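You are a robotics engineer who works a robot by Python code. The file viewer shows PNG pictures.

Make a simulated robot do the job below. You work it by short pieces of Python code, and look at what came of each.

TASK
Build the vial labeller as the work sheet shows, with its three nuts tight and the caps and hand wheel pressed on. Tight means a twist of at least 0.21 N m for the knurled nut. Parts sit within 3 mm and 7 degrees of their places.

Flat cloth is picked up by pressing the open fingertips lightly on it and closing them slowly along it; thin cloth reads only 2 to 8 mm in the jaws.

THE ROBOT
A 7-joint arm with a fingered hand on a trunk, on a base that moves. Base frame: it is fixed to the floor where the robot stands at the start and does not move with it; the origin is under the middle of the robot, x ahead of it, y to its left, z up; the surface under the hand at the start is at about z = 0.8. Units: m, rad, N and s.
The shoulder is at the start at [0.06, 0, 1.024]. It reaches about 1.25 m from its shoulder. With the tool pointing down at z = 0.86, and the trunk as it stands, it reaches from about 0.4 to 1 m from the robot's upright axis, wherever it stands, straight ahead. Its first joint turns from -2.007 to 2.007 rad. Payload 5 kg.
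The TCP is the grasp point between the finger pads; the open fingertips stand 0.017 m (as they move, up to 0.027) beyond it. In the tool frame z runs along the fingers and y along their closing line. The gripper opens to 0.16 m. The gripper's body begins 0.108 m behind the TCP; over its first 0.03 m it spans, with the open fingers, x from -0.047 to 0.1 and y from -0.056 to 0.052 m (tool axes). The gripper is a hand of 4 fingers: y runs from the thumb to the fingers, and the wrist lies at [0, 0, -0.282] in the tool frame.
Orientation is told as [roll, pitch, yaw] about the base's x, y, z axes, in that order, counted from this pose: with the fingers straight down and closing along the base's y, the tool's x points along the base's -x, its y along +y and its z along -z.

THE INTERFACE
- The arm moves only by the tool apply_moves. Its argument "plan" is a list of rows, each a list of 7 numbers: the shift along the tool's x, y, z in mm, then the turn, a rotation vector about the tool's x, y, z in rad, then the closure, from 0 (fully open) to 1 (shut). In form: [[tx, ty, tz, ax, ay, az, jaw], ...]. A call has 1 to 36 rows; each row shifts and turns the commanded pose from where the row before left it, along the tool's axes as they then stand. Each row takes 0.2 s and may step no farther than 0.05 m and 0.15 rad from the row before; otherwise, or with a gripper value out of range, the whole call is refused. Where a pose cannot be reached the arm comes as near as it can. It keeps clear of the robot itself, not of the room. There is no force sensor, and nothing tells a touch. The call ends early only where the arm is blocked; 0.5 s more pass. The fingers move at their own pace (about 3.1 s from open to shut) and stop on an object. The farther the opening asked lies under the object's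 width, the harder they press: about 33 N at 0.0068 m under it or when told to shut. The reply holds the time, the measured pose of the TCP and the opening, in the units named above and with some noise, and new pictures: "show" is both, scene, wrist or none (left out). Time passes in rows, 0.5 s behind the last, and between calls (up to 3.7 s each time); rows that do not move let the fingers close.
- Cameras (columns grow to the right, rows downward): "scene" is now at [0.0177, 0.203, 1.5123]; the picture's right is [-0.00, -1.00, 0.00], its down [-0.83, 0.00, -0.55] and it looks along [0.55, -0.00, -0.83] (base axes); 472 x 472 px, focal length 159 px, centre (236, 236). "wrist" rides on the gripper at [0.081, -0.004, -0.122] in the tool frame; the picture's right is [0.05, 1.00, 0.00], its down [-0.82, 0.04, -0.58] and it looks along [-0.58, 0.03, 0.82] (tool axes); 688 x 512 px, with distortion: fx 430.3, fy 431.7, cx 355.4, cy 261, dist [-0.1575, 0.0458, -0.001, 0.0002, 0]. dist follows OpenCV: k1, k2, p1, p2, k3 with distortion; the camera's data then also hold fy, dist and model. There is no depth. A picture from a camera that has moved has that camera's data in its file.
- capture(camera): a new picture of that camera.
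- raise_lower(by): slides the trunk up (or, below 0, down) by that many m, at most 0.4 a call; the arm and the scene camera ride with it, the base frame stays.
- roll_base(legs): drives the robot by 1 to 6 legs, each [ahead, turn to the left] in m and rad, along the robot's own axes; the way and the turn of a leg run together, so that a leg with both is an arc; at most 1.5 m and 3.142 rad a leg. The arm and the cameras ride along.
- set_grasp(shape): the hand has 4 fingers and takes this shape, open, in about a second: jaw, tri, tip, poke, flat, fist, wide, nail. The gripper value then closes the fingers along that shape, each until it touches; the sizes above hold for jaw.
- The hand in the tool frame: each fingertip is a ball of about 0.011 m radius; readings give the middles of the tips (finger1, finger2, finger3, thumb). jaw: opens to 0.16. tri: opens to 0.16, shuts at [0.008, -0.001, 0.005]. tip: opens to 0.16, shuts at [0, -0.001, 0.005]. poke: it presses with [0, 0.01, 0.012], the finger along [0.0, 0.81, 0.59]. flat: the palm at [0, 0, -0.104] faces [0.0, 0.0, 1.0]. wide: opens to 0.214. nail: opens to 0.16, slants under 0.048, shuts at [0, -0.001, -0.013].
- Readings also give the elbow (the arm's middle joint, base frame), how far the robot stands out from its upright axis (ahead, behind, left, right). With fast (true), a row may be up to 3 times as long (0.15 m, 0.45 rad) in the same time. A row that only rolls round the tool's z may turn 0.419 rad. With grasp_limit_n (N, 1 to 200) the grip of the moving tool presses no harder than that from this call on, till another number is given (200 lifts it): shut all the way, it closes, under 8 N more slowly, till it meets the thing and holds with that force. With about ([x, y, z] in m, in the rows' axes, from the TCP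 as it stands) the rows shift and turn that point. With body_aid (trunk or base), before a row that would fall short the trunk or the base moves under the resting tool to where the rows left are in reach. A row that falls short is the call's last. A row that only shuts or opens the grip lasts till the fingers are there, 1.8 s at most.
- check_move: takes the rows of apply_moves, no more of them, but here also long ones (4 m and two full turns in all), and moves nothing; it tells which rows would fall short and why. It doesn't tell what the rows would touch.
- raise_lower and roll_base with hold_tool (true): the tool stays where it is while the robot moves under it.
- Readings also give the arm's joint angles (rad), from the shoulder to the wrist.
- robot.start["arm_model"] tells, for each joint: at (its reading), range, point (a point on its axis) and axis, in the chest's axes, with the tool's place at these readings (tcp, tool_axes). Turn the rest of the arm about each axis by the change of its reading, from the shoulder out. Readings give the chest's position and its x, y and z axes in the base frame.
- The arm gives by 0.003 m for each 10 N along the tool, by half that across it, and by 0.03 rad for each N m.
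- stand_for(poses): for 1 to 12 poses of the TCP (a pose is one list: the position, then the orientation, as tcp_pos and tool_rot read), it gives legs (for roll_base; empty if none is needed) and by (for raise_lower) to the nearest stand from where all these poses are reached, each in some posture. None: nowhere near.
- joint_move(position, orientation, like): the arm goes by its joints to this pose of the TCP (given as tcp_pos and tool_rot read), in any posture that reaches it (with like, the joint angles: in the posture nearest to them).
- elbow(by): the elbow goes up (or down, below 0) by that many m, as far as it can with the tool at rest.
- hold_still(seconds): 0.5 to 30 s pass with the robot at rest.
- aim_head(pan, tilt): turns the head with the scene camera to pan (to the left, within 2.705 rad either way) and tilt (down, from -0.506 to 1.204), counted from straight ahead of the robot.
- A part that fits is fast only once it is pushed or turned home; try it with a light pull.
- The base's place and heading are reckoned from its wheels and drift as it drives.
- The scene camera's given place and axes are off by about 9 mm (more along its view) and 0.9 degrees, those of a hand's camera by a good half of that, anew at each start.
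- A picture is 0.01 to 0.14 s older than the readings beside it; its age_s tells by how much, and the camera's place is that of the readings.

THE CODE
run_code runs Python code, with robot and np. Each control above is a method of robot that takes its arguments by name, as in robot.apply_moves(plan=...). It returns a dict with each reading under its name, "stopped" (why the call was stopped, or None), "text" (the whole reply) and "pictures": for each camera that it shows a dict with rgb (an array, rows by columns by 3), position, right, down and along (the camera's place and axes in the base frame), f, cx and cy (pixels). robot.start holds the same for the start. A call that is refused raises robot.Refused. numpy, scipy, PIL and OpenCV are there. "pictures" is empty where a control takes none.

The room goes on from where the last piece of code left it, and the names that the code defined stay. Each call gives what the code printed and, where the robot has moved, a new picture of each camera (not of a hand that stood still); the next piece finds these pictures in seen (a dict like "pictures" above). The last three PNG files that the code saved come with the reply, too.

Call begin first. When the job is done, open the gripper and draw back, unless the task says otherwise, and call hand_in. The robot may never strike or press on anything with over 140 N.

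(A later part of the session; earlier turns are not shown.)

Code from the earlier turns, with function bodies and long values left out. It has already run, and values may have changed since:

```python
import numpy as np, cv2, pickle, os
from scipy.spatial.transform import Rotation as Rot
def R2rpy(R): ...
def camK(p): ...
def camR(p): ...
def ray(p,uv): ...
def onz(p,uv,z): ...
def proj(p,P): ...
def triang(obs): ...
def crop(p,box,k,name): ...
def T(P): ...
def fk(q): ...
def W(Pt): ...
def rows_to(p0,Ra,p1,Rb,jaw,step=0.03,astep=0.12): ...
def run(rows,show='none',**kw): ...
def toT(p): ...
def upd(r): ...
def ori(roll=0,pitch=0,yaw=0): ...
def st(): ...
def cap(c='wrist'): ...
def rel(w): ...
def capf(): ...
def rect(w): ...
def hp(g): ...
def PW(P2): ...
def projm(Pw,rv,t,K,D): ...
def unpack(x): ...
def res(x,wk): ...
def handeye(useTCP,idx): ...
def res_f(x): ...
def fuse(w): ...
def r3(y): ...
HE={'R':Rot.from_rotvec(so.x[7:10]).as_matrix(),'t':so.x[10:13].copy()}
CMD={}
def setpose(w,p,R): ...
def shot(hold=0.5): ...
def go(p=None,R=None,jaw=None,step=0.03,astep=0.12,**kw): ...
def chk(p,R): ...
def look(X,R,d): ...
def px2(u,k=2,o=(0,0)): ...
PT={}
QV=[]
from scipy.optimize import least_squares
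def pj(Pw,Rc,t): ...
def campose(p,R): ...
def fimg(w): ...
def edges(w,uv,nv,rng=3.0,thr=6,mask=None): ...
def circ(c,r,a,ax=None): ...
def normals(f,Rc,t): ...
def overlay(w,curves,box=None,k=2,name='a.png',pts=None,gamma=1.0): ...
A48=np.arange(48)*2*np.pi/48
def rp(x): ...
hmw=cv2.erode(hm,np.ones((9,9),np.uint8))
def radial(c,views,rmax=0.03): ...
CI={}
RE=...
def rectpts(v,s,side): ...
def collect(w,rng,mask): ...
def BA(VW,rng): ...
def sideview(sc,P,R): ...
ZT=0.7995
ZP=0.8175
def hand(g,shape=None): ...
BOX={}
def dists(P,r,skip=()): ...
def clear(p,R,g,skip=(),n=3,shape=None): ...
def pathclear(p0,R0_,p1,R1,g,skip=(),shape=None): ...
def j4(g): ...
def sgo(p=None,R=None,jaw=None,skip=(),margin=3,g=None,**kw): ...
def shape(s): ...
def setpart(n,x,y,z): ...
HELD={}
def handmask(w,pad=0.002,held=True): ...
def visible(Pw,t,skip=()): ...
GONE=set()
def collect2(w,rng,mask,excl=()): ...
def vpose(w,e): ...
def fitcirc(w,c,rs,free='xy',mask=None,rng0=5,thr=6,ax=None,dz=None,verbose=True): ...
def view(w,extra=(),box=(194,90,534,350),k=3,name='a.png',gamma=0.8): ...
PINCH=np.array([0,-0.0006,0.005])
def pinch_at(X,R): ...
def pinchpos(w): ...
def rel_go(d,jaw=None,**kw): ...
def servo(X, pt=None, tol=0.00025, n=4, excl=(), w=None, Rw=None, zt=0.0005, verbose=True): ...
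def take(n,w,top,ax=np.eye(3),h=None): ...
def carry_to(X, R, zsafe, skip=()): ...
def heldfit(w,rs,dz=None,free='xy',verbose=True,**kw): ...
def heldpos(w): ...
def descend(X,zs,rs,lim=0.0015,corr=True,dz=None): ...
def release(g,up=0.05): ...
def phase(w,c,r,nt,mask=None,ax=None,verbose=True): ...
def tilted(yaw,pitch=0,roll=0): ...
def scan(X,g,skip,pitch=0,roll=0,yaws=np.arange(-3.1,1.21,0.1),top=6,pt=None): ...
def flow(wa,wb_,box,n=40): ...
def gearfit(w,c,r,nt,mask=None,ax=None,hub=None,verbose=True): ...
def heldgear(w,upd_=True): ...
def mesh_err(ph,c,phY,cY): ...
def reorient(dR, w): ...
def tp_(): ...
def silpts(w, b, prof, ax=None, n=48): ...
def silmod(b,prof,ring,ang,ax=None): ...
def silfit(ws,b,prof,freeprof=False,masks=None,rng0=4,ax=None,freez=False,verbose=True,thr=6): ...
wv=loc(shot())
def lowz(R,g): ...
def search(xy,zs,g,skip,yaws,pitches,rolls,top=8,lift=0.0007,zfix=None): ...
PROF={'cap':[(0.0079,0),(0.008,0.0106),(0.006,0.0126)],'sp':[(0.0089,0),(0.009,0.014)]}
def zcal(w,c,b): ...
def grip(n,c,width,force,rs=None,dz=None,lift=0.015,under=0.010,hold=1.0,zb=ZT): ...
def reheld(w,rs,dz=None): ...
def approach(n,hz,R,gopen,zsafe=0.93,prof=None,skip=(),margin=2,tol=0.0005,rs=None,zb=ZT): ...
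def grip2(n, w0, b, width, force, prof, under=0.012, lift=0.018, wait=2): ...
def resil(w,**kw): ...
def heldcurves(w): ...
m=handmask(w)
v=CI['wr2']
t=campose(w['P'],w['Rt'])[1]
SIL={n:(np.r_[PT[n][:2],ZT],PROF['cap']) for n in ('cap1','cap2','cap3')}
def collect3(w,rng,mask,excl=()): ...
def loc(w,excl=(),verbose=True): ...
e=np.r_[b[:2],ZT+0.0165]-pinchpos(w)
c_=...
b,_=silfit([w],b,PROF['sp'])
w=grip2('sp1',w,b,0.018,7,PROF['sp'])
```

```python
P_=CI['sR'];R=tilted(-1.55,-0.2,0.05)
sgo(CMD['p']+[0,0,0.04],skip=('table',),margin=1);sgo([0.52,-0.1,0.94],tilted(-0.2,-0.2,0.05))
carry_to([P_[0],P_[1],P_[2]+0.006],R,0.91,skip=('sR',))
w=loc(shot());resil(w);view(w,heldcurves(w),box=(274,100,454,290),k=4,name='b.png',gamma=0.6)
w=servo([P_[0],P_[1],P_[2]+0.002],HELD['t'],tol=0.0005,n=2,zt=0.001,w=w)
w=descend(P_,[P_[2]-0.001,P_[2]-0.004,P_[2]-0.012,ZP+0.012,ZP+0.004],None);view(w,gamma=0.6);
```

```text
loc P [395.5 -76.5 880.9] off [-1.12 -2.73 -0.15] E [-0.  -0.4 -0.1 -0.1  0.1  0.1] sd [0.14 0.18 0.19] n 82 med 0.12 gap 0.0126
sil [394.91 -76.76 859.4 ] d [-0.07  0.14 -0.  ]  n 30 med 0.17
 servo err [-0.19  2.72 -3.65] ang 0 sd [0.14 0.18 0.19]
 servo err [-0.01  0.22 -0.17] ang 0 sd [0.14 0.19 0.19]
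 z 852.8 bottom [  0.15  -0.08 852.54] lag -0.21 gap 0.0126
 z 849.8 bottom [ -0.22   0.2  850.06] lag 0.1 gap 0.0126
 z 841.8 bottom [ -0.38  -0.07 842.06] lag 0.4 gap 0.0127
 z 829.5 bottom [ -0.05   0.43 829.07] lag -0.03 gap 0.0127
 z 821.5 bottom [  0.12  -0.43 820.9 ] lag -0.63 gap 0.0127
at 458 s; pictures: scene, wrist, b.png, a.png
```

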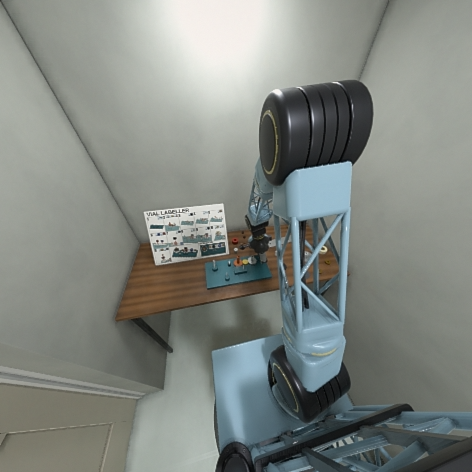

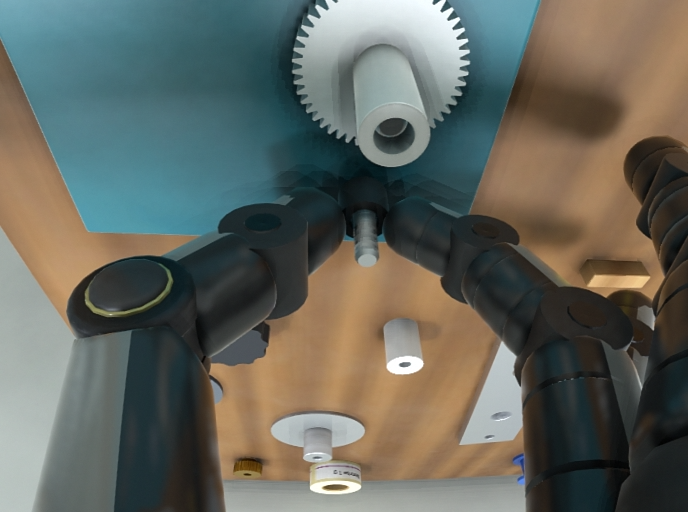

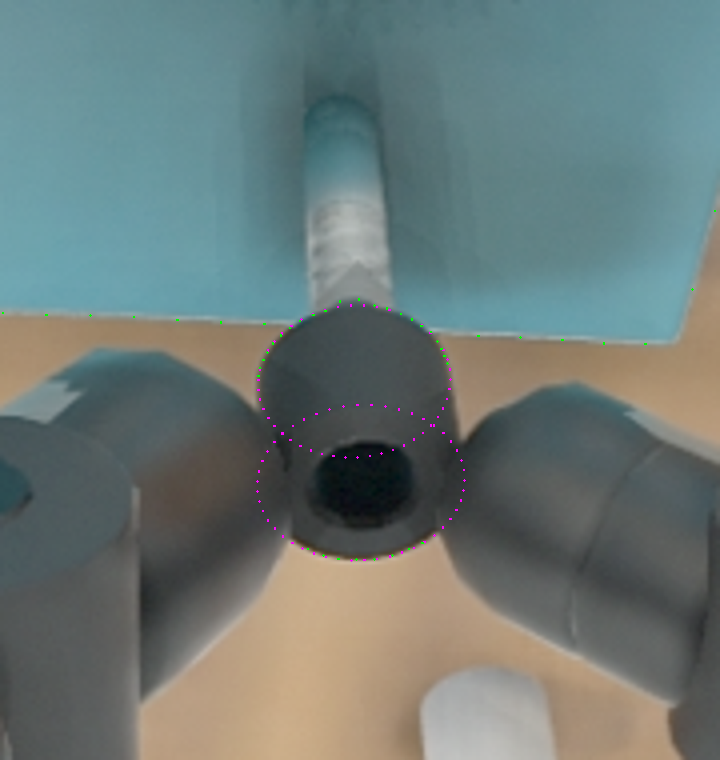

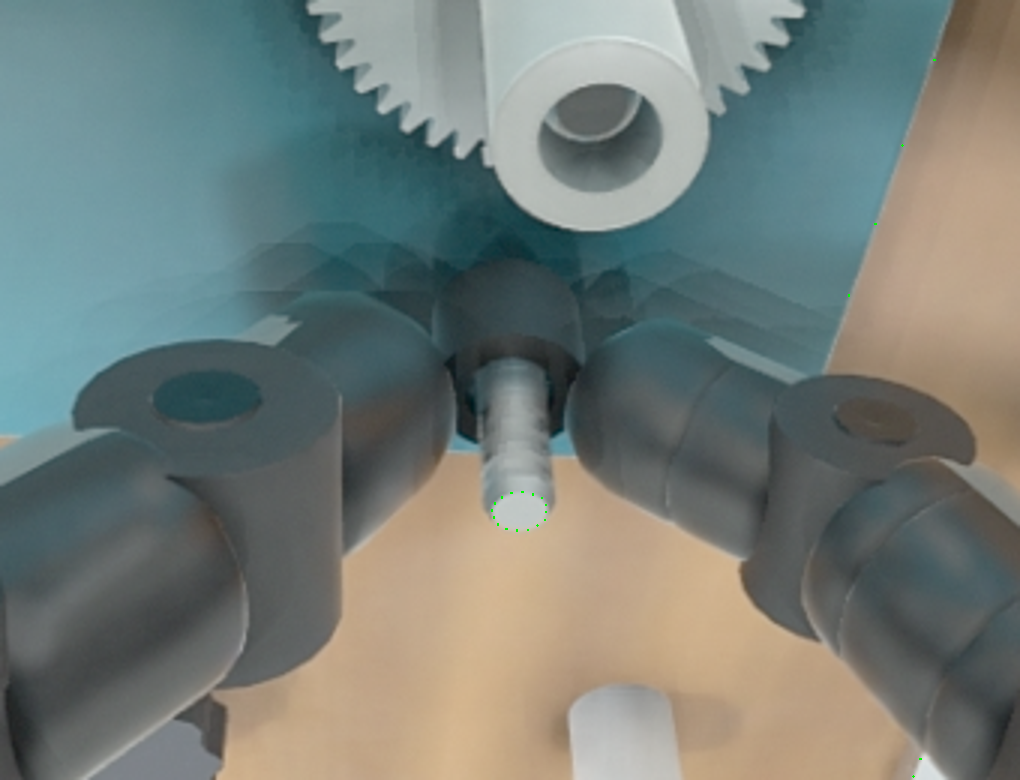

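```python
release(0.024,0.06);setpart('sp1',P_[0],P_[1],ZP)
w=loc(shot());silfit([w],[P_[0],P_[1],ZP],PROF['sp']);view(w,box=(234,0,494,200),k=3,name='b.png',gamma=0.6)
B=RE['bridge'];hs=np.array([CI[h][:2] for h in ('h1','h2','h3','h4')]);u_=np.array([-np.sin(B[3]),np.cos(B[3])]);v_=np.array([np.cos(B[3]),np.sin(B[3])])
print((hs-B[:2])@u_*1000,(hs-B[:2])@v_*1000)
ps=np.array([CI[n][:2] for n in ('sR','pW','pO','sL')]);PC=ps.mean(0);PA=-np.polyfit(ps[:,1],ps[:,0],1)[0];print(PC,PA,(ps-PC)*1000)
for o_ in (0,-0.005,-0.009,-0.014):
    Rp=tilted(B[3]-np.pi/2);Rq=tilted(PA-np.pi/2)
    print(o_,clear(np.r_[B[:2]+u_*o_,ZT+0.014]-Rp@PINCH,Rp,0.066,('bridge','table'),2,'jaw'),[clear(np.r_[PC+[0,o_],ZP+0.028]-Rq@PINCH,Rq,g_,(),3,'jaw') for g_ in (0.046,0.058)])
```

```text
tips [[30.0, 125.0, -15.0], [-0.0, 22.0, 7.0], [-30.0, 120.0, -11.0], [-0.0, -25.0, 4.0]] 0.024
loc P [394.8 -74.3 902.5] off [-1.95 -3.12 -0.41] E [-0.4  0.3 -0.9  0.2  0.7  0.5] sd [0.12 0.18 0.24] n 131 med 0.15 gap 0.024
sil [395.04 -74.24 817.5 ] d [ 0.32 -0.2  -0.  ]  n 46 med 0.12
[-90.0155 -39.9706  40.0324  90.0561] [ 0.1065  0.1448 -0.0111 -0.1247]
[0.3952 0.0159] -0.0061403901289323005 [[ -0.4981 -89.9167]
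 [ -0.2864 -39.8675]
 [  0.1585  39.8882]
 [  0.626   89.896 ]]
0 [(70.9, 'nut1', 'finger2'), (71.9, 'cap3', 'finger2')] [[(-2.0, 'block', 'thumb'), (3.2, 'gR', 'thumb2'), (7.6, 'wht', 'finger')], [(-2.0, 'block', 'thumb'), (3.3, 'gR', 'thumb2'), (11.4, 'org', 'finger')]]
-0.005 [(66.5, 'nut1', 'finger2'), (70.6, 'd1', 'thumb2')] [[(2.1, 'block', 'thumb'), (7.1, 'wht', 'finger'), (8.2, 'gR', 'thumb2')], [(2.0, 'block', 'thumb'), (8.3, 'gR', 'thumb2'), (10.8, 'wht', 'finger')]]
-0.009 [(63.1, 'nut1', 'finger2'), (68.8, 'd1', 'thumb2')] [[(5.7, 'block', 'thumb'), (6.9, 'wht', 'finger'), (9.8, 'org', 'finger')], [(5.6, 'block', 'thumb'), (10.6, 'wht', 'finger'), (12.3, 'gR', 'thumb2')]]
-0.014 [(58.9, 'nut1', 'finger2'), (66.8, 'd1', 'thumb2')] [[(7.1, 'wht', 'finger'), (10.4, 'block', 'thumb'), (11.7, 'org', 'finger')], [(10.3, 'block', 'thumb'), (10.7, 'wht', 'finger'), (14.2, 'plate', 'tnail')]]
at 463 s; pictures: scene, wrist, b.png
```

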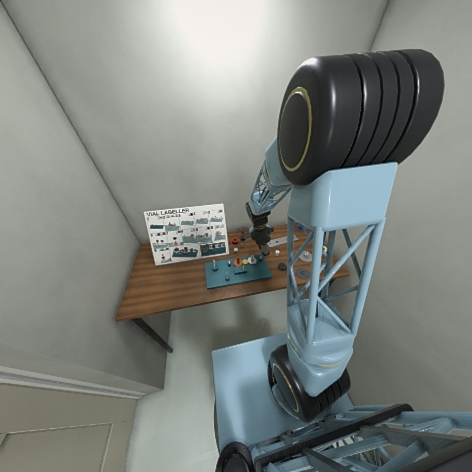

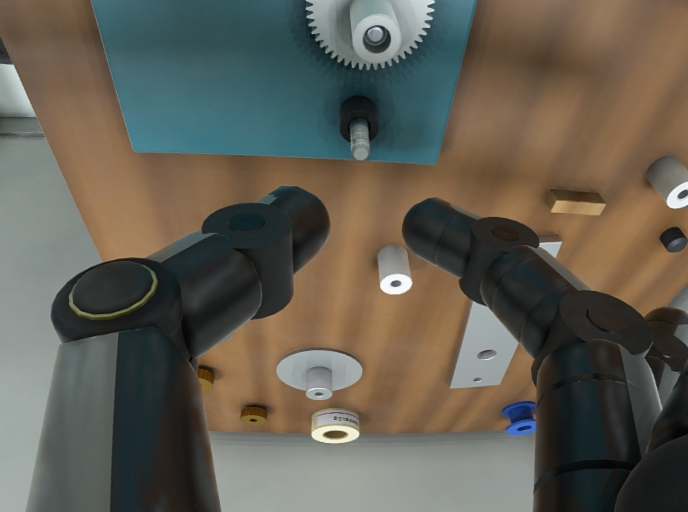

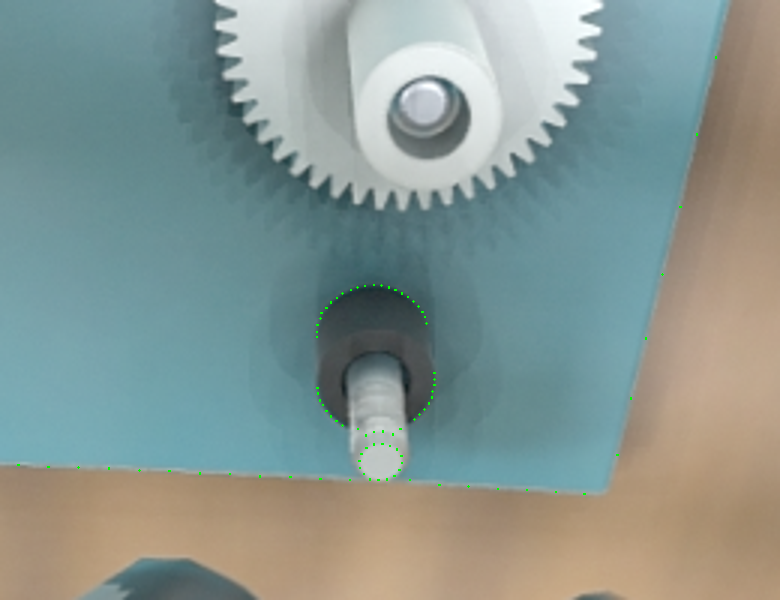

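```python
lib14=r'''
BH=np.array([[0,-0.09,0.00485],[0,-0.04,0.00925],[0,0.04,0.00925],[0,0.09,0.00485]])
def brpts(d=0):
    P=[circ([0,y,0],r,A48[::2]+d) for _,y,r in BH]
    s=np.tile(np.linspace(-0.95,0.95,24),4);side=np.repeat(np.arange(4),24)
    P.append(rectpts([0,0,0,0,0.0269,0.1059],s+d,side));return np.concatenate(P)
def brfit(w,c,Rb,free=(5,5,1.0,30,30,30),rngs=(6,3,1.5),holes=True):
    Rc,t=campose(w['P'],w['Rt']);m=handmask(w,0.001,False);x=np.zeros(6);sg=np.array(free,float)
    T=lambda x,d=0:c+x[:3]*1e-3+brpts(d)@(Rot.from_rotvec(x[3:]*1e-3).as_matrix()@Rb).T
    for rng in rngs:
        uv,nv=normals(lambda d:T(x,d),Rc,t);q,ok,g=edges(w,uv,nv,rng,10,m);cc=(T(x)-t)@Rc;ok&=np.hypot(cc[:,0],cc[:,1])<1.2*cc[:,2]
        ok&=visible(T(x),t,('bridge',))
        if not holes: ok[:96]=False
        def f(x):
            r=((pj(T(x),Rc,t)-q)*nv).sum(1)[ok]/(0.15*rng);return np.r_[r/(1+r*r)**0.35,x/sg]
        so=least_squares(f,x);x=so.x
    r=((pj(T(x),Rc,t)-q)*nv).sum(1)[ok];w['fitq']=q[ok];Rn_=Rot.from_rotvec(x[3:]*1e-3).as_matrix()@Rb
    print('bridge',((c+x[:3]*1e-3)*1000).round(2),'rot',(Rot.from_matrix(Rn_).as_rotvec()*1000).round(1),'d',x.round(2),'n',ok.sum(),'med',np.median(np.abs(r)).round(2))
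    return c+x[:3]*1e-3,Rn_
'''
open('lib14.py','w').write(lib14);exec(lib14)
Rp=tilted(B[3]-np.pi/2);X=np.r_[B[:2]+u_*-0.007,ZT+0.0142]
sgo([0.42,-0.15,0.96],Rp);sgo([0.50,-0.27,0.95],Rp);shape('jaw');go(jaw=j4(0.068));upd(robot.hold_still(seconds=1.0))
sgo(pinch_at(X+[0,0,0.02],Rp),Rp,skip=('bridge',),step=0.02)
w=loc(shot());Rb=Rot.from_euler('z',B[3]).as_matrix();brfit(w,B[:3],Rb)
rel_go(X-pinchpos(w)+[0,0,0.002],step=0.005)
w=servo(X,tol=0.0006,n=2,Rw=Rp);print(w['off'],w['tips'],Rot.from_matrix(w['Rt']@Rp.T).as_rotvec());cb,Rb=brfit(w,B[:3],Rb);view(w,box=(0,0,688,512),k=2);
```

```text
loc P [ 532.3 -281.7  837.2] off [-1.86 -3.04 -1.31] E [ 0.6  0.  -0.5  0.4  0.1 -0.2] sd [0.06 0.11 0.16] n 197 med 0.22 gap 0.0681
bridge [ 531.31 -271.62  807.19] rot [ -0.3   1.3 128.4] d [-0.02  0.09  0.02 -0.43  1.3   1.03] n 133 med 0.16
 servo err [-0.25  0.11 -3.08] ang 3.4 sd [0.05 0.12 0.17]
 servo err [0.67 0.11 0.19] ang 3.9 sd [0.05 0.11 0.15]
 servo err [-0.63 -0.78  0.1 ] ang 4.0 sd [0.05 0.1  0.15]
[-0.0017 -0.0025 -0.0005] [[ 0.0297  0.0444  0.0065]
 [-0.0003  0.0447  0.0073]
 [-0.0298  0.0443  0.0073]
 [ 0.     -0.0476  0.0038]] [ 0.0005 -0.0031 -0.0025]
bridge [ 531.3  -271.69  807.  ] rot [ -1.5  -0.2 127.9] d [-0.03  0.02 -0.17 -1.5  -0.28  0.54] n 134 med 0.19
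at 476 s; pictures: scene, wrist, a.png
```

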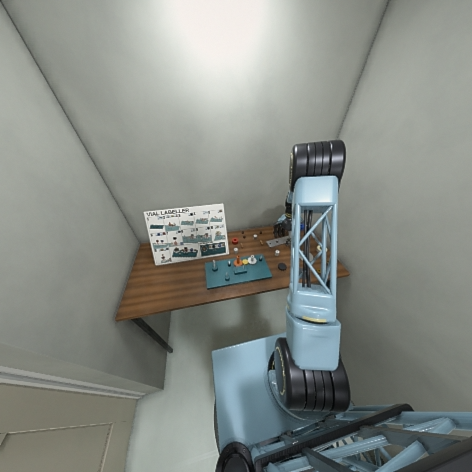

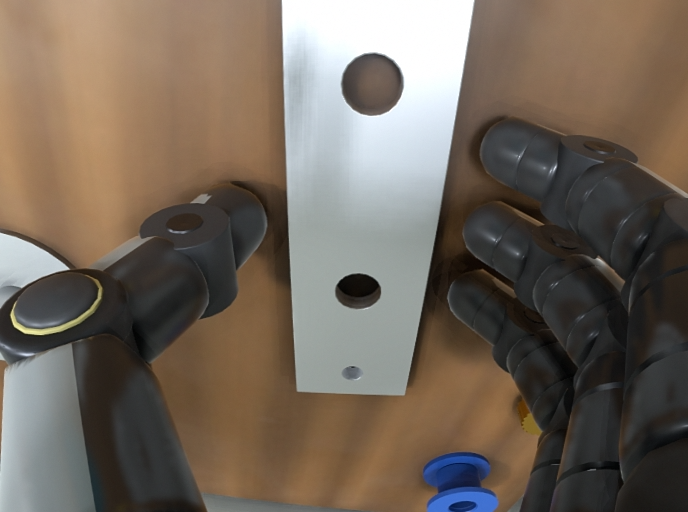

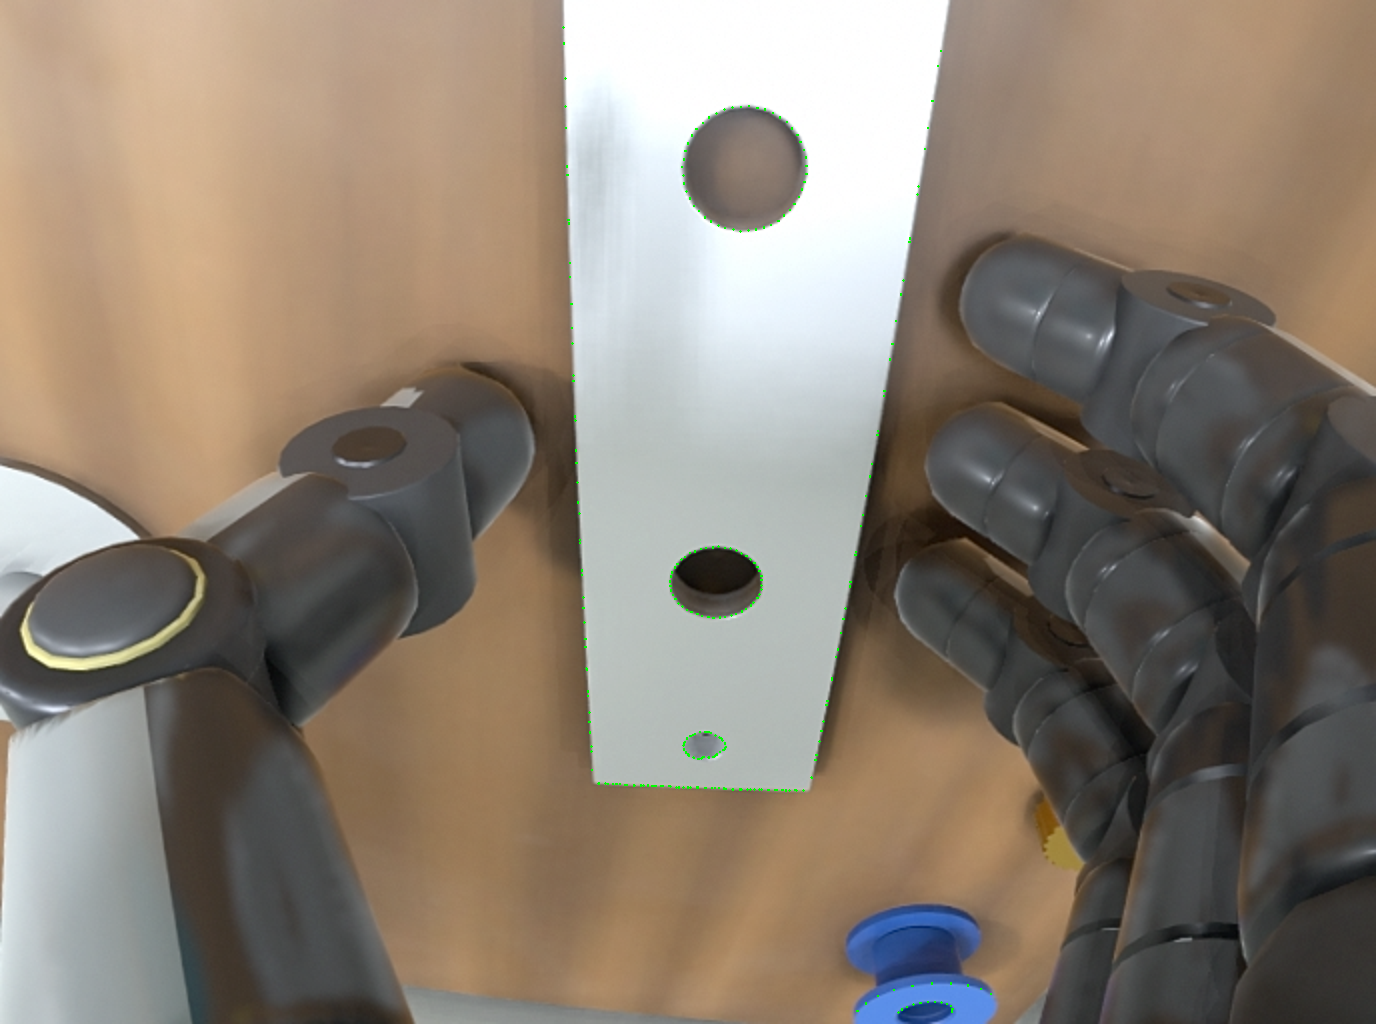

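```python
rel_go([-0.0003,0,-0.0008]);w=loc(shot());print((pinchpos(w)[2]-ZT)*1000)
go(jaw=j4(0.034),grasp_limit_n=15);GONE|={'bridge','h1','h2','h3','h4'}
w=loc(shot(1.5));print((w['tips']*1000).round(1).tolist());cb,Rb=brfit(w,cb,Rb);view(w,box=(194,0,594,420),k=2,name='b.png')
bt=w['Rt'].T@(cb-w['P']);bR=w['Rt'].T@Rb;print(bt*1000)
rel_go([0,0,0.006],step=0.002);w=loc(shot());print((w['tips']*1000).round(1).tolist());cb,Rb=brfit(w,w['P']+w['Rt']@bt,w['Rt']@bR,free=(5,5,5,50,50,50),rngs=(10,6,3,1.5));view(w,box=(194,0,594,420),k=2);
```

```text
loc P [ 533.5 -277.8  818.4] off [-1.34 -2.52  0.08] E [ 0.4  0.5 -0.4  0.2  0.2 -0.2] sd [0.05 0.11 0.15] n 164 med 0.19 gap 0.0681
13.8920081831162
loc P [ 533.5 -278.1  818.6] off [-1.35 -2.76  0.25] E [ 0.2  0.3 -0.4  0.2  0.2  0.3] sd [0.38 0.45 0.3 ] n 12 med 0.24 gap 0.0466
[[29.4, 33.8, 7.1], [-0.5, 33.1, 5.3], [-30.4, 33.7, 6.4], [-0.4, -37.0, 4.1]]
bridge [ 531.13 -272.14  806.99] rot [ -1.1   1.2 128.1] d [-0.17 -0.45 -0.01  0.33  1.46  0.24] n 124 med 0.19
[ 6.1767 -1.5872 11.5803]
loc P [ 532.9 -278.4  824. ] off [-1.89 -3.12 -0.36] E [-0.3 -0.1  0.  -0.1 -0.  -0.3] sd [0.3  0.44 0.29] n 35 med 0.42 gap 0.0325
[[29.9, 26.9, 5.9], [-0.1, 26.4, 6.2], [-30.5, 27.3, 6.7], [0.0, -25.8, 2.9]]
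bridge [ 530.69 -271.41  807.2 ] rot [ -0.1  -0.3 126.2] d [ 0.09  1.09 -5.17  1.03 -0.29 -0.96] n 120 med 0.17
at 481 s; pictures: scene, wrist, b.png, a.png
```

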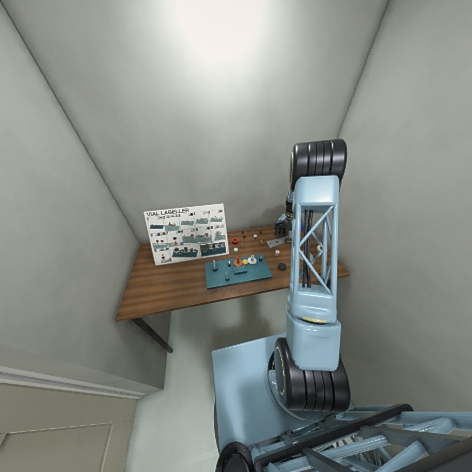

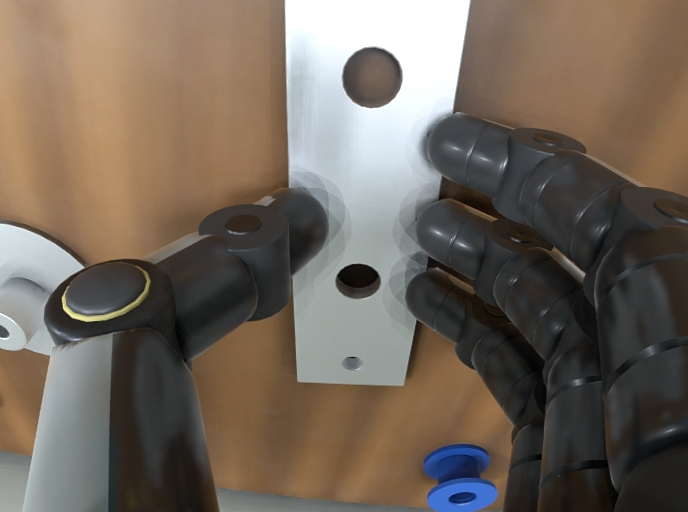

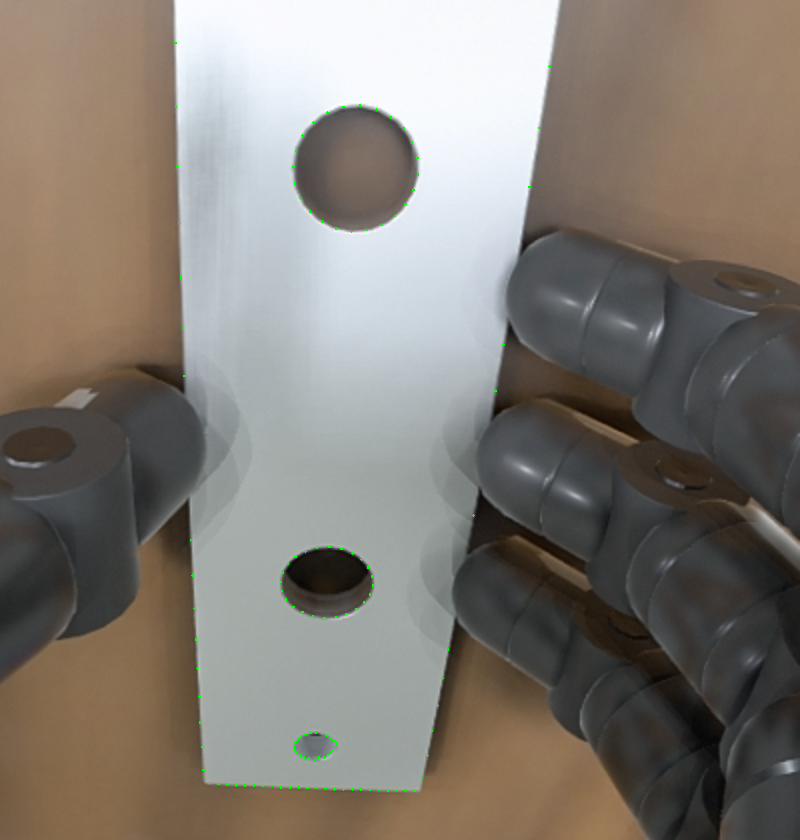

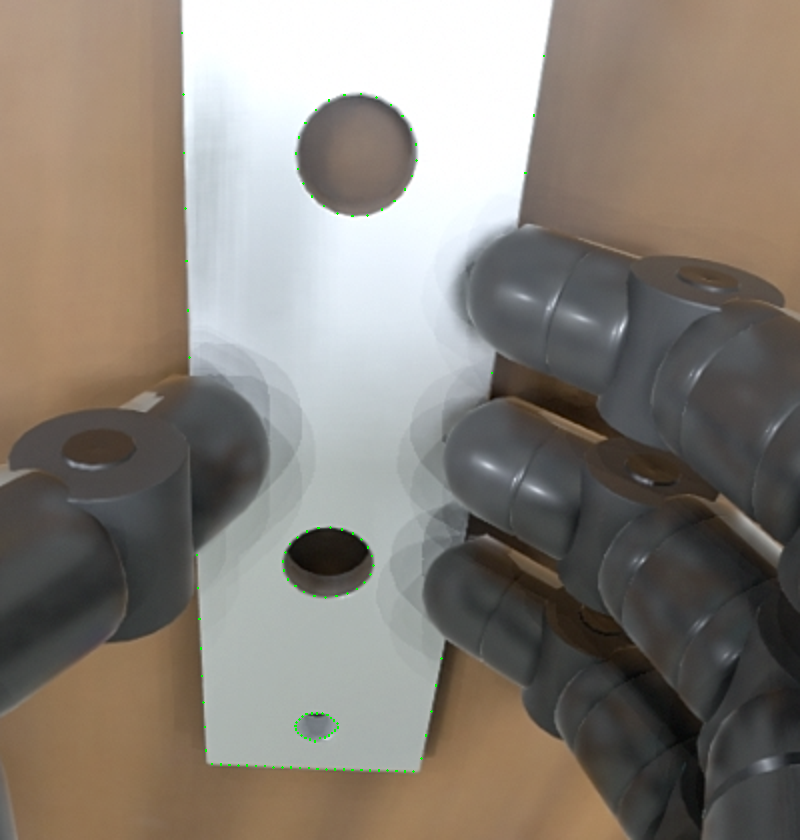

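```python
go(jaw=j4(0.015),grasp_limit_n=15)
w=loc(shot(1.5));print((w['tips']*1000).round(1).tolist());cb,Rb=brfit(w,cb,Rb,free=(5,5,5,50,50,50));crop(w,(234,90,534,330),4,'a.png')
```

```text
loc P [ 533.  -278.8  824.5] off [-1.8  -3.46  0.18] E [-0.3  0.1 -0.4  0.2  0.1 -0.2] sd [0.3  0.44 0.29] n 35 med 0.36 gap 0.0294
[[29.8, 26.7, 6.6], [-0.1, 26.4, 6.2], [-30.5, 27.3, 6.7], [0.8, -26.1, 3.4]]
bridge [ 530.58 -271.74  807.31] rot [  0.3   0.5 124.9] d [-0.11 -0.33  0.11  0.28  0.84 -1.29] n 120 med 0.19
at 483 s; pictures: scene, wrist, a.png
```

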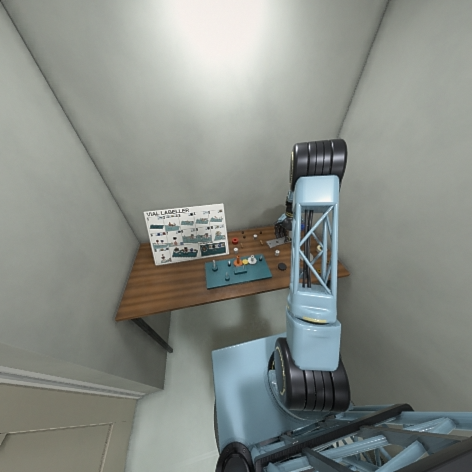

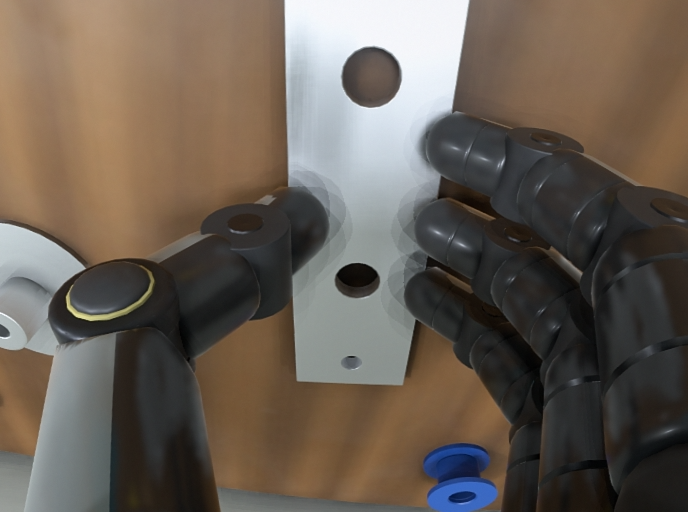

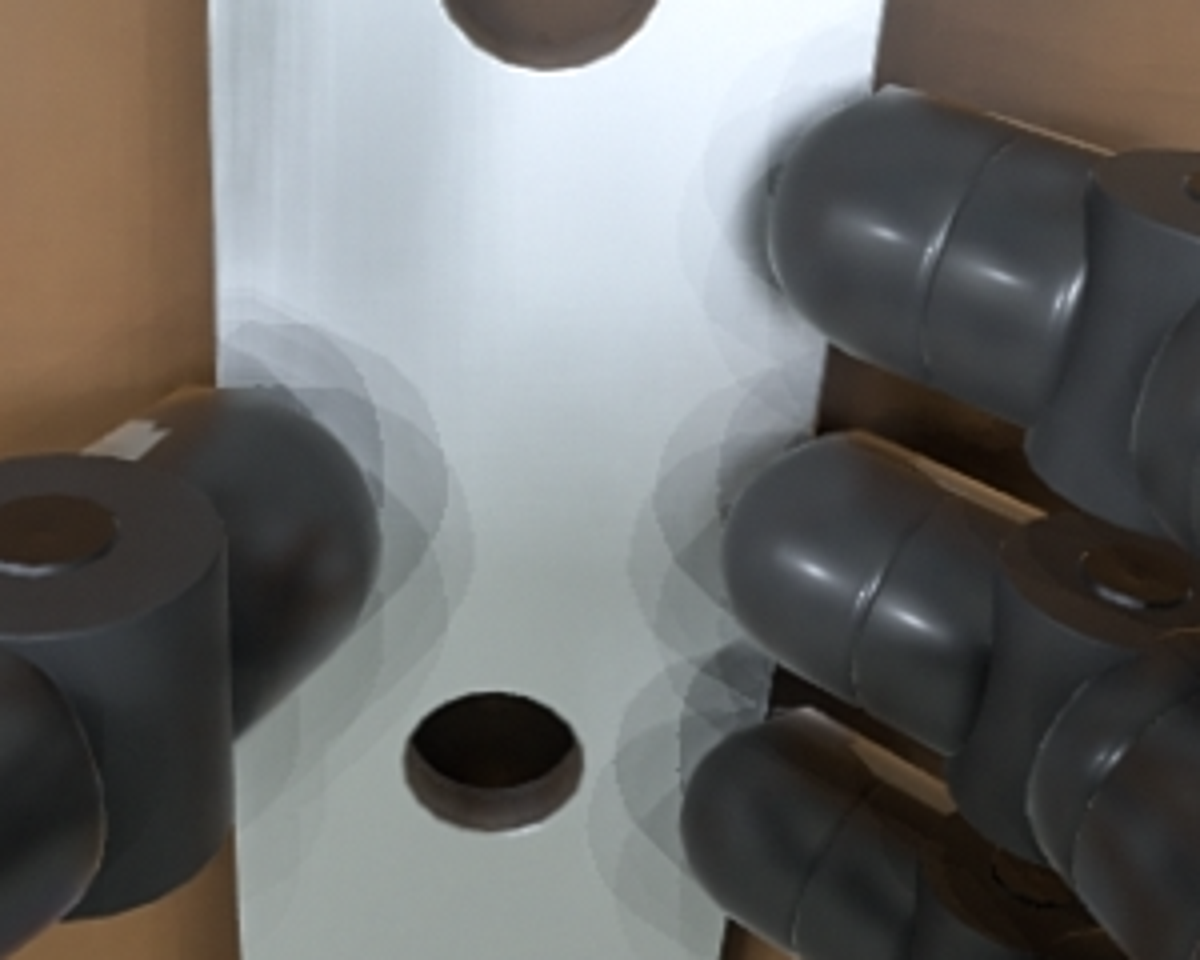

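```python
bt=w['Rt'].T@(cb-w['P']);bR=w['Rt'].T@Rb;print(bt*1000)
rel_go([0,0,0.006],step=0.002);w=loc(shot(1.0));print((w['tips']*1000).round(1).tolist());cb,Rb=brfit(w,w['P']+w['Rt']@bt,w['Rt']@bR,free=(5,5,5,50,50,50),rngs=(10,6,3,1.5));view(w,box=(194,0,594,420),k=2);
```

```text
[ 7.2751 -1.5977 17.1832]
loc P [ 532.4 -278.   829.1] off [-2.43 -2.68 -1.25] E [ 0.4  0.2 -0.2  0.2  0.3  0.6] sd [0.24 0.31 0.21] n 49 med 0.51 gap 0.0289
[[29.8, 26.7, 6.6], [-0.1, 26.4, 6.2], [-30.5, 27.3, 6.7], [0.8, -26.1, 3.4]]
bridge [ 529.58 -271.17  811.48] rot [ -3.3  -0.1 126. ] d [-0.31 -0.2  -0.4  -2.34 -3.69  0.39] n 118 med 0.19
at 485 s; pictures: scene, wrist, a.png
```

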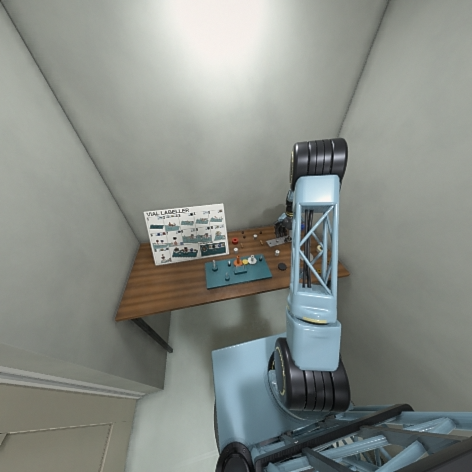

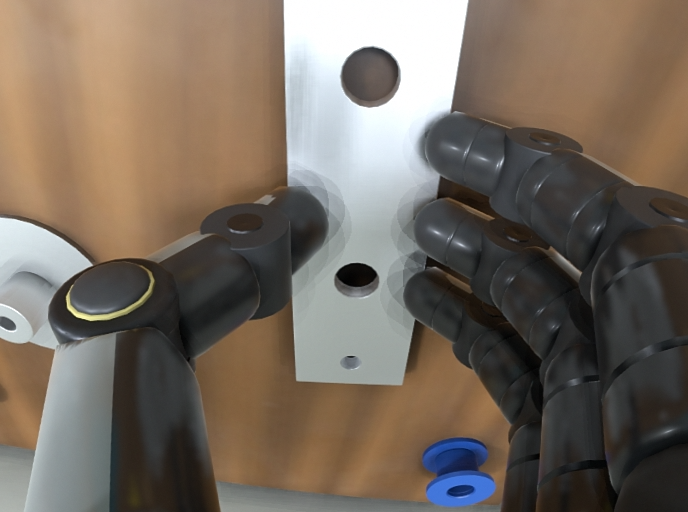

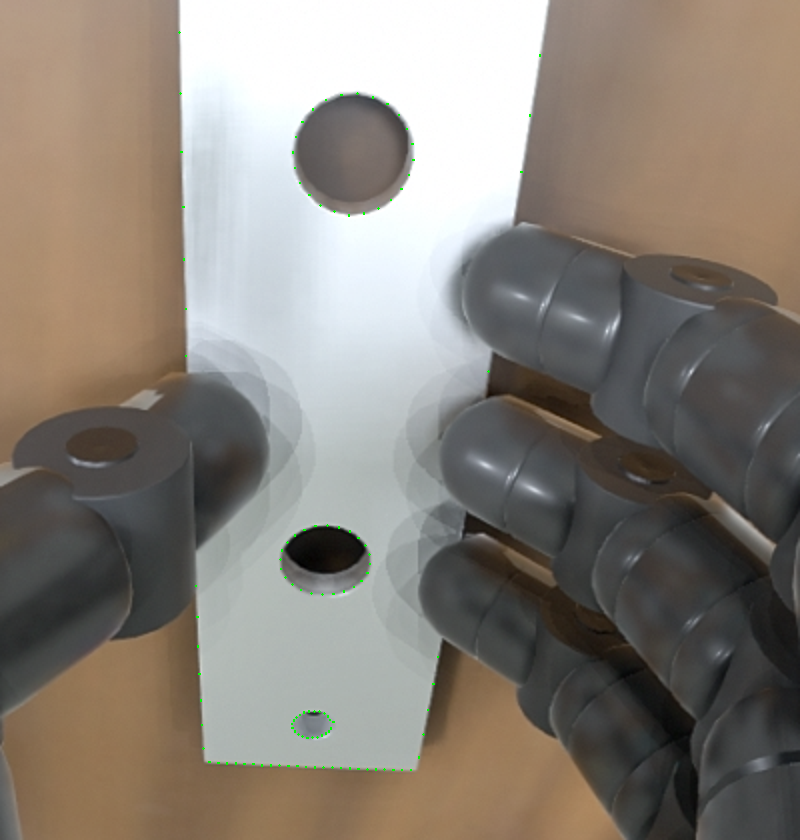

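```python
def brtrack(w,rngs=(4,2,1.5),holes=True):
    global bt,bR
    cb,Rb=brfit(w,w['P']+w['Rt']@bt,w['Rt']@bR,free=(5,5,5,50,50,50),rngs=rngs,holes=holes);bt=w['Rt'].T@(cb-w['P']);bR=w['Rt'].T@Rb;print('   in tool',(bt*1000).round(2),w['gap']);return cb,Rb
brtrack(w)
for i in range(2): w=loc(shot(8.0),verbose=False);brtrack(w)
for d in ([0,0,0.008],[0.01,0,0],[-0.01,0,0],[0,0,-0.006]): rel_go(d,step=0.005)
w=loc(shot(),verbose=False);brtrack(w);print(w['tips'])
```

```text
bridge [ 529.59 -271.16  811.5 ] rot [ -3.1  -0.1 126. ] d [-0.31 -0.19 -0.38 -2.19 -3.62  0.37] n 118 med 0.2
   in tool [ 7.13 -1.93 17.56] 0.0289
bridge [ 529.59 -271.19  811.55] rot [ -2.4   0.1 125.7] d [ 0.02  0.03  0.1   0.75  0.17 -0.21] n 118 med 0.2
   in tool [ 7.15 -1.91 17.46] 0.0289
bridge [ 529.57 -271.22  811.45] rot [ -3.2  -0.  125.9] d [-0.01 -0.03 -0.1  -0.8  -0.09  0.19] n 118 med 0.2
   in tool [ 7.12 -1.93 17.56] 0.0289
bridge [ 530.55 -270.5   815.48] rot [ -0.8   0.2 124.3] d [-0.    0.1   0.25  1.72 -0.2  -0.62] n 117 med 0.18
   in tool [ 7.22 -1.92 17.32] 0.0288
[[ 0.0298  0.0267  0.0066]
 [-0.0001  0.0264  0.0062]
 [-0.0305  0.0273  0.0067]
 [ 0.0008 -0.0261  0.0034]]
at 505 s; pictures: scene, wrist
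```

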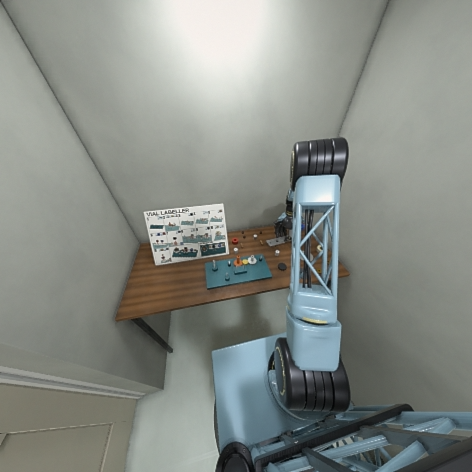

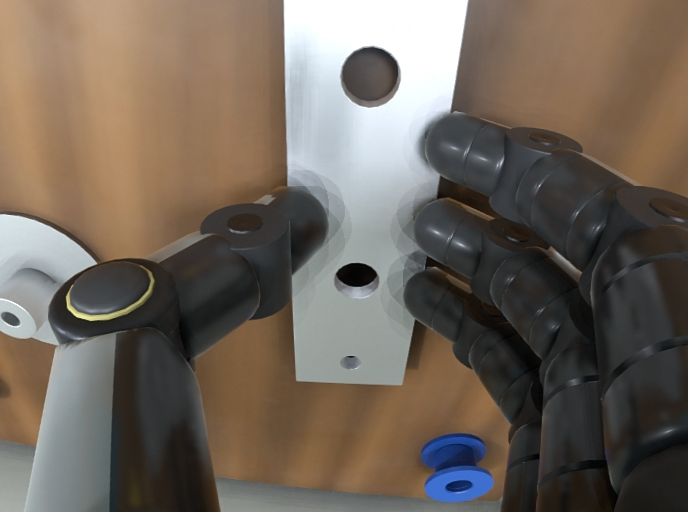

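```python
_hm0=handmask
def handmask(w,pad=0.002,held=True):
    m=_hm0(w,pad,held and 'poly' not in HELD)
    if held and 'poly' in HELD:
        s_=np.tile(np.linspace(-1,1,20),4);P=np.concatenate([rectpts([0,0,z,0,0.029,0.108],s_,np.repeat(np.arange(4),20)) for z in (0,-0.008)])@bR.T+bt
        c=(P-HE['t'])@HE['R'];k=np.hypot(c[:,0],c[:,1])<1.5*c[:,2]
        cv2.fillConvexPoly(m,cv2.convexHull(pj(P[k],HE['R'],HE['t']).astype(np.int32)),0)
    return m
HELD.clear();HELD.update(n='bridge',poly=1,t=bt.copy(),R=bR.copy(),h=0);BOX.pop('bridge')
CI['orgT']=np.array([0.39602,0.05608,0.8795,0.0045,0.008]);CI['whtT']=np.array([0.39508,-0.02369,0.8635,0.0045,0.008])
RbT=Rot.from_euler('z',PA).as_matrix();Rq=RbT@bR.T
off=w['off'].copy();dRo=Rot.from_rotvec(-w['roff']).as_matrix()
rel_go([0,0,0.904-0.8155],step=0.006)
w=loc(shot(),verbose=False);brtrack(w)
sgo(np.r_[PC,0.904]-Rq@bt-off,dRo@Rq,step=0.01,astep=0.01,g=0.029)
w=loc(shot());cb,Rb=brtrack(w);view(w,box=(0,0,688,512),k=2);print(w['q'])
```

```text
bridge [ 530.43 -270.62  903.27] rot [ -0.6   0.1 123.6] d [ 0.02  0.2   0.27  0.9   0.09 -0.88] n 118 med 0.16
   in tool [ 7.42 -1.87 17.04] 0.0288
loc P [397.3   7.2 920.1] off [-1.14 -3.33 -0.47] E [-0.5  0.6 -0.6  0.1 -0.   0.4] sd [0.14 0.12 0.19] n 74 med 0.22 gap 0.0288
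bridge [395.42  14.41 902.8 ] rot [-1.3  4.1 -1.2] d [-0.01 -0.21 -0.26 -0.59 -0.23  0.48] n 119 med 0.16
   in tool [ 7.21 -1.88 17.3 ] 0.0288
[-0.206  0.234 -0.216  2.133  0.072  0.784 -0.051]
at 516 s; pictures: scene, wrist, a.png
```

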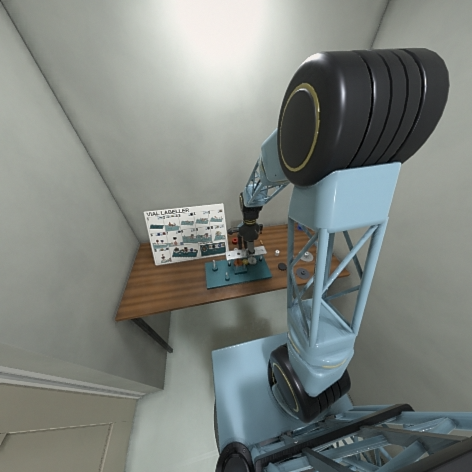

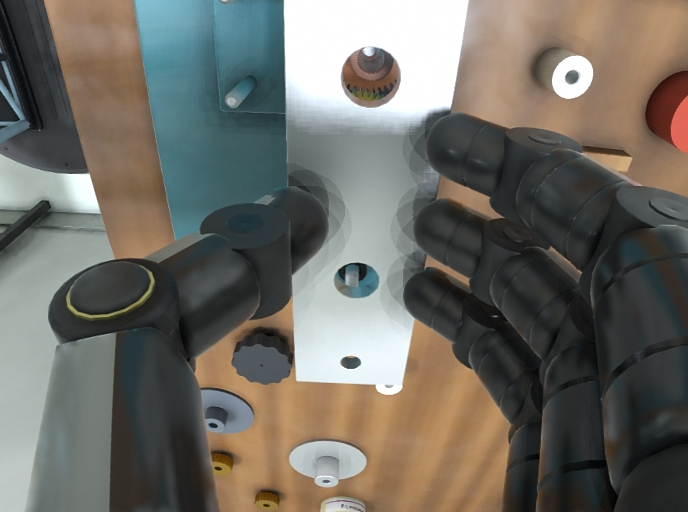

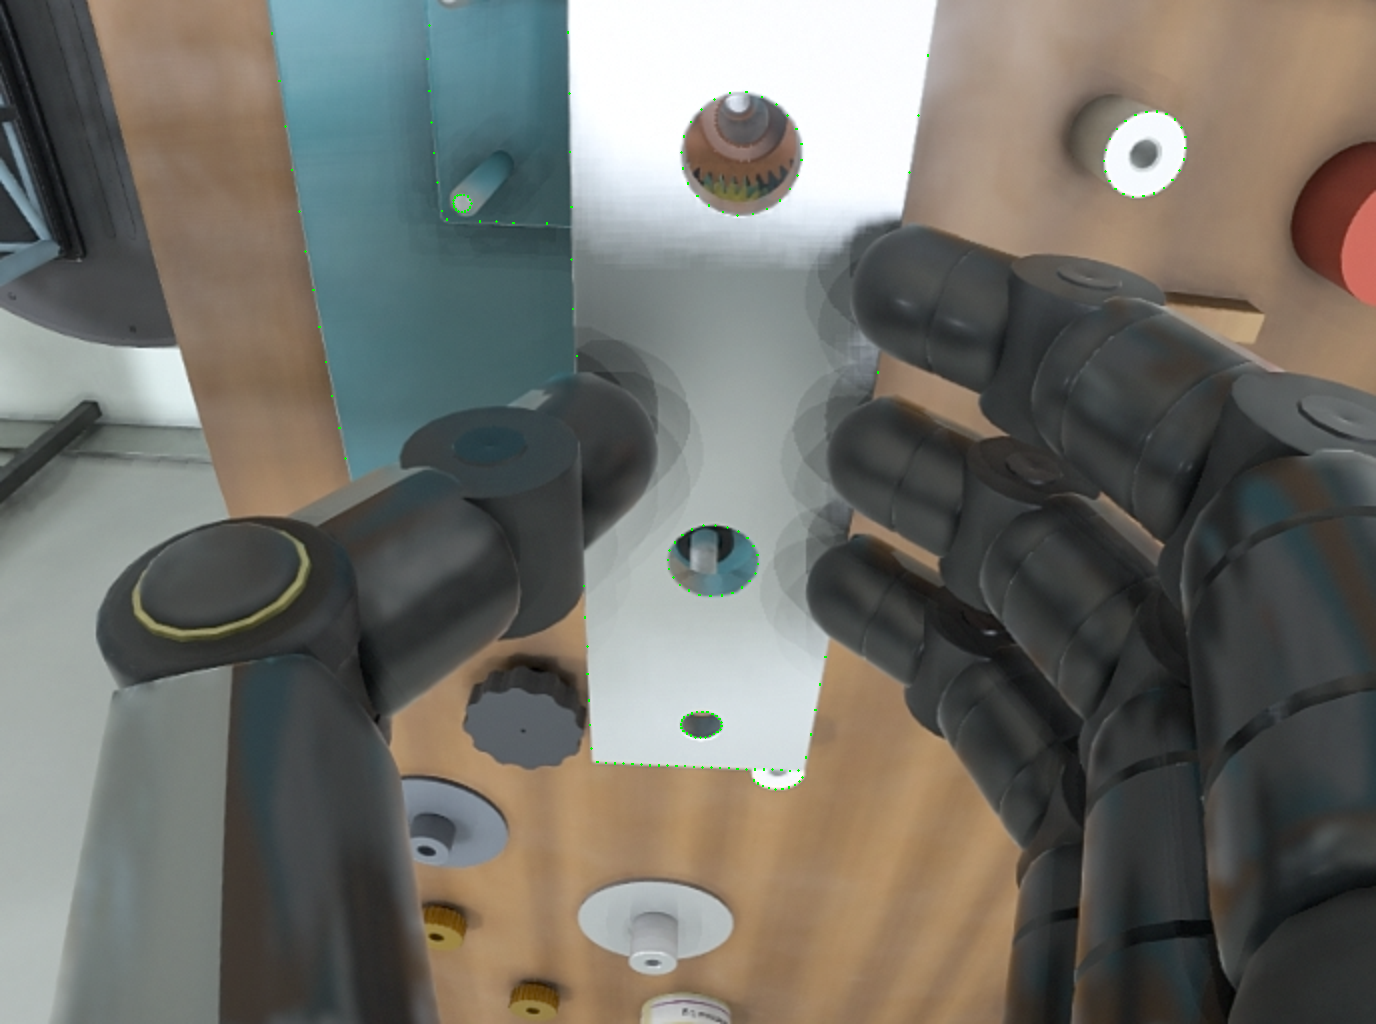

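```python
def brstep(z,xy,w,gain=0.8,rot=True):
    cb=w['P']+w['Rt']@bt;Rb=w['Rt']@bR;rv=Rot.from_matrix(RbT@Rb.T).as_rotvec()
    dR=Rot.from_rotvec(rv*(0.7 if rot and np.linalg.norm(rv)>0.004 else 0)).as_matrix()
    e=np.r_[xy,z]-cb;e[:2]*=gain
    go(CMD['p']+e+(w['Rt']-dR@w['Rt'])@bt,dR@CMD['R'],step=0.002)
    w=loc(shot(),verbose=False);cb=w['P']+w['Rt']@bt;Rb=w['Rt']@bR
    c2,R2=brfit(w,cb,Rb,free=(5,5,5,50,50,50),rngs=(4,2,1.5));w['slip']=np.linalg.norm(c2-cb)
    print('  z',z,'err',((cb-np.r_[xy,z])*1000).round(2),'rot',(Rot.from_matrix(Rb@RbT.T).as_rotvec()*1000).round(1),'offz',round(w['off'][2]*1000,2),'sd',w['sd'][:3].round(2))
    return w
tg=PC+[0.0003,0.0002]
for z in (0.892,0.8895):
    w=brstep(z,tg,w)
for k in range(3):
    if np.linalg.norm((w['P']+w['Rt']@bt)[:2]-tg)<0.0006: break
    w=brstep(0.8895,tg,w)
for z in (0.8855,0.879,0.8735,0.8695,0.864):
    w=brstep(z,tg,w,0.6)
    if w['slip']>0.0009 or w['off'][2]>0.0013: print('RESIST');break
view(w,box=(0,0,688,512),k=2);
```

```text
bridge [395.28  16.02 892.47] rot [-2.4  5.  -0. ] d [-0.04 -0.18 -0.36 -2.08  1.22  0.65] n 119 med 0.14
  z 0.892 err [-0.2   0.13  0.83] rot [-0.3  3.8  5.5] offz 0.35 sd [0.12 0.12 0.19]
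bridge [395.38  16.38 888.67] rot [-6.  -3.2 -8.8] d [-0.05 -0.15 -0.34 -2.16  1.23  0.71] n 119 med 0.15
  z 0.8895 err [-0.09  0.46 -0.5 ] rot [-3.9 -4.4 -3.4] offz -0.11 sd [0.11 0.11 0.17]
bridge [396.14  15.94 884.98] rot [ 0.  -0.2 -3.5] d [-0.05  0.02 -0.03 -0.51  1.    0.58] n 119 med 0.15
  z 0.8855 err [ 0.66 -0.15 -0.49] rot [ 0.5 -1.2  2.1] offz -0.61 sd [0.11 0.1  0.16]
bridge [395.33  16.25 879.44] rot [-1.8  0.3 -4. ] d [-0.05 -0.18 -0.39 -2.5   0.84  0.72] n 119 med 0.14
  z 0.879 err [-0.14  0.35  0.83] rot [ 0.7 -0.5  1.4] offz 0.21 sd [0.1  0.1  0.17]
bridge [395.69  15.77 872.84] rot [-1.9  0.3 -4.2] d [-0.03  0.23 -0.03 -2.31  1.27  0.16] n 109 med 0.14
  z 0.8735 err [ 0.19 -0.54 -0.63] rot [ 0.4 -0.9  1.8] offz -0.41 sd [0.1  0.1  0.16]
bridge [395.49  15.85 869.38] rot [-3.7  0.  -3.8] d [-0.06  0.2  -0.26 -4.39  1.14  0.58] n 108 med 0.14
  z 0.8695 err [ 0.03 -0.42  0.14] rot [ 0.7 -1.1  1.8] offz -0.27 sd [0.09 0.1  0.15]
bridge [394.96  16.42 863.86] rot [-3.  -0.4 -3.7] d [-0.08  0.19 -0.22 -4.14  0.76  0.89] n 108 med 0.13
  z 0.864 err [-0.48  0.16  0.08] rot [ 1.1 -1.2  1.6] offz -0.19 sd [0.09 0.09 0.15]
at 526 s; pictures: scene, wrist, a.png
```

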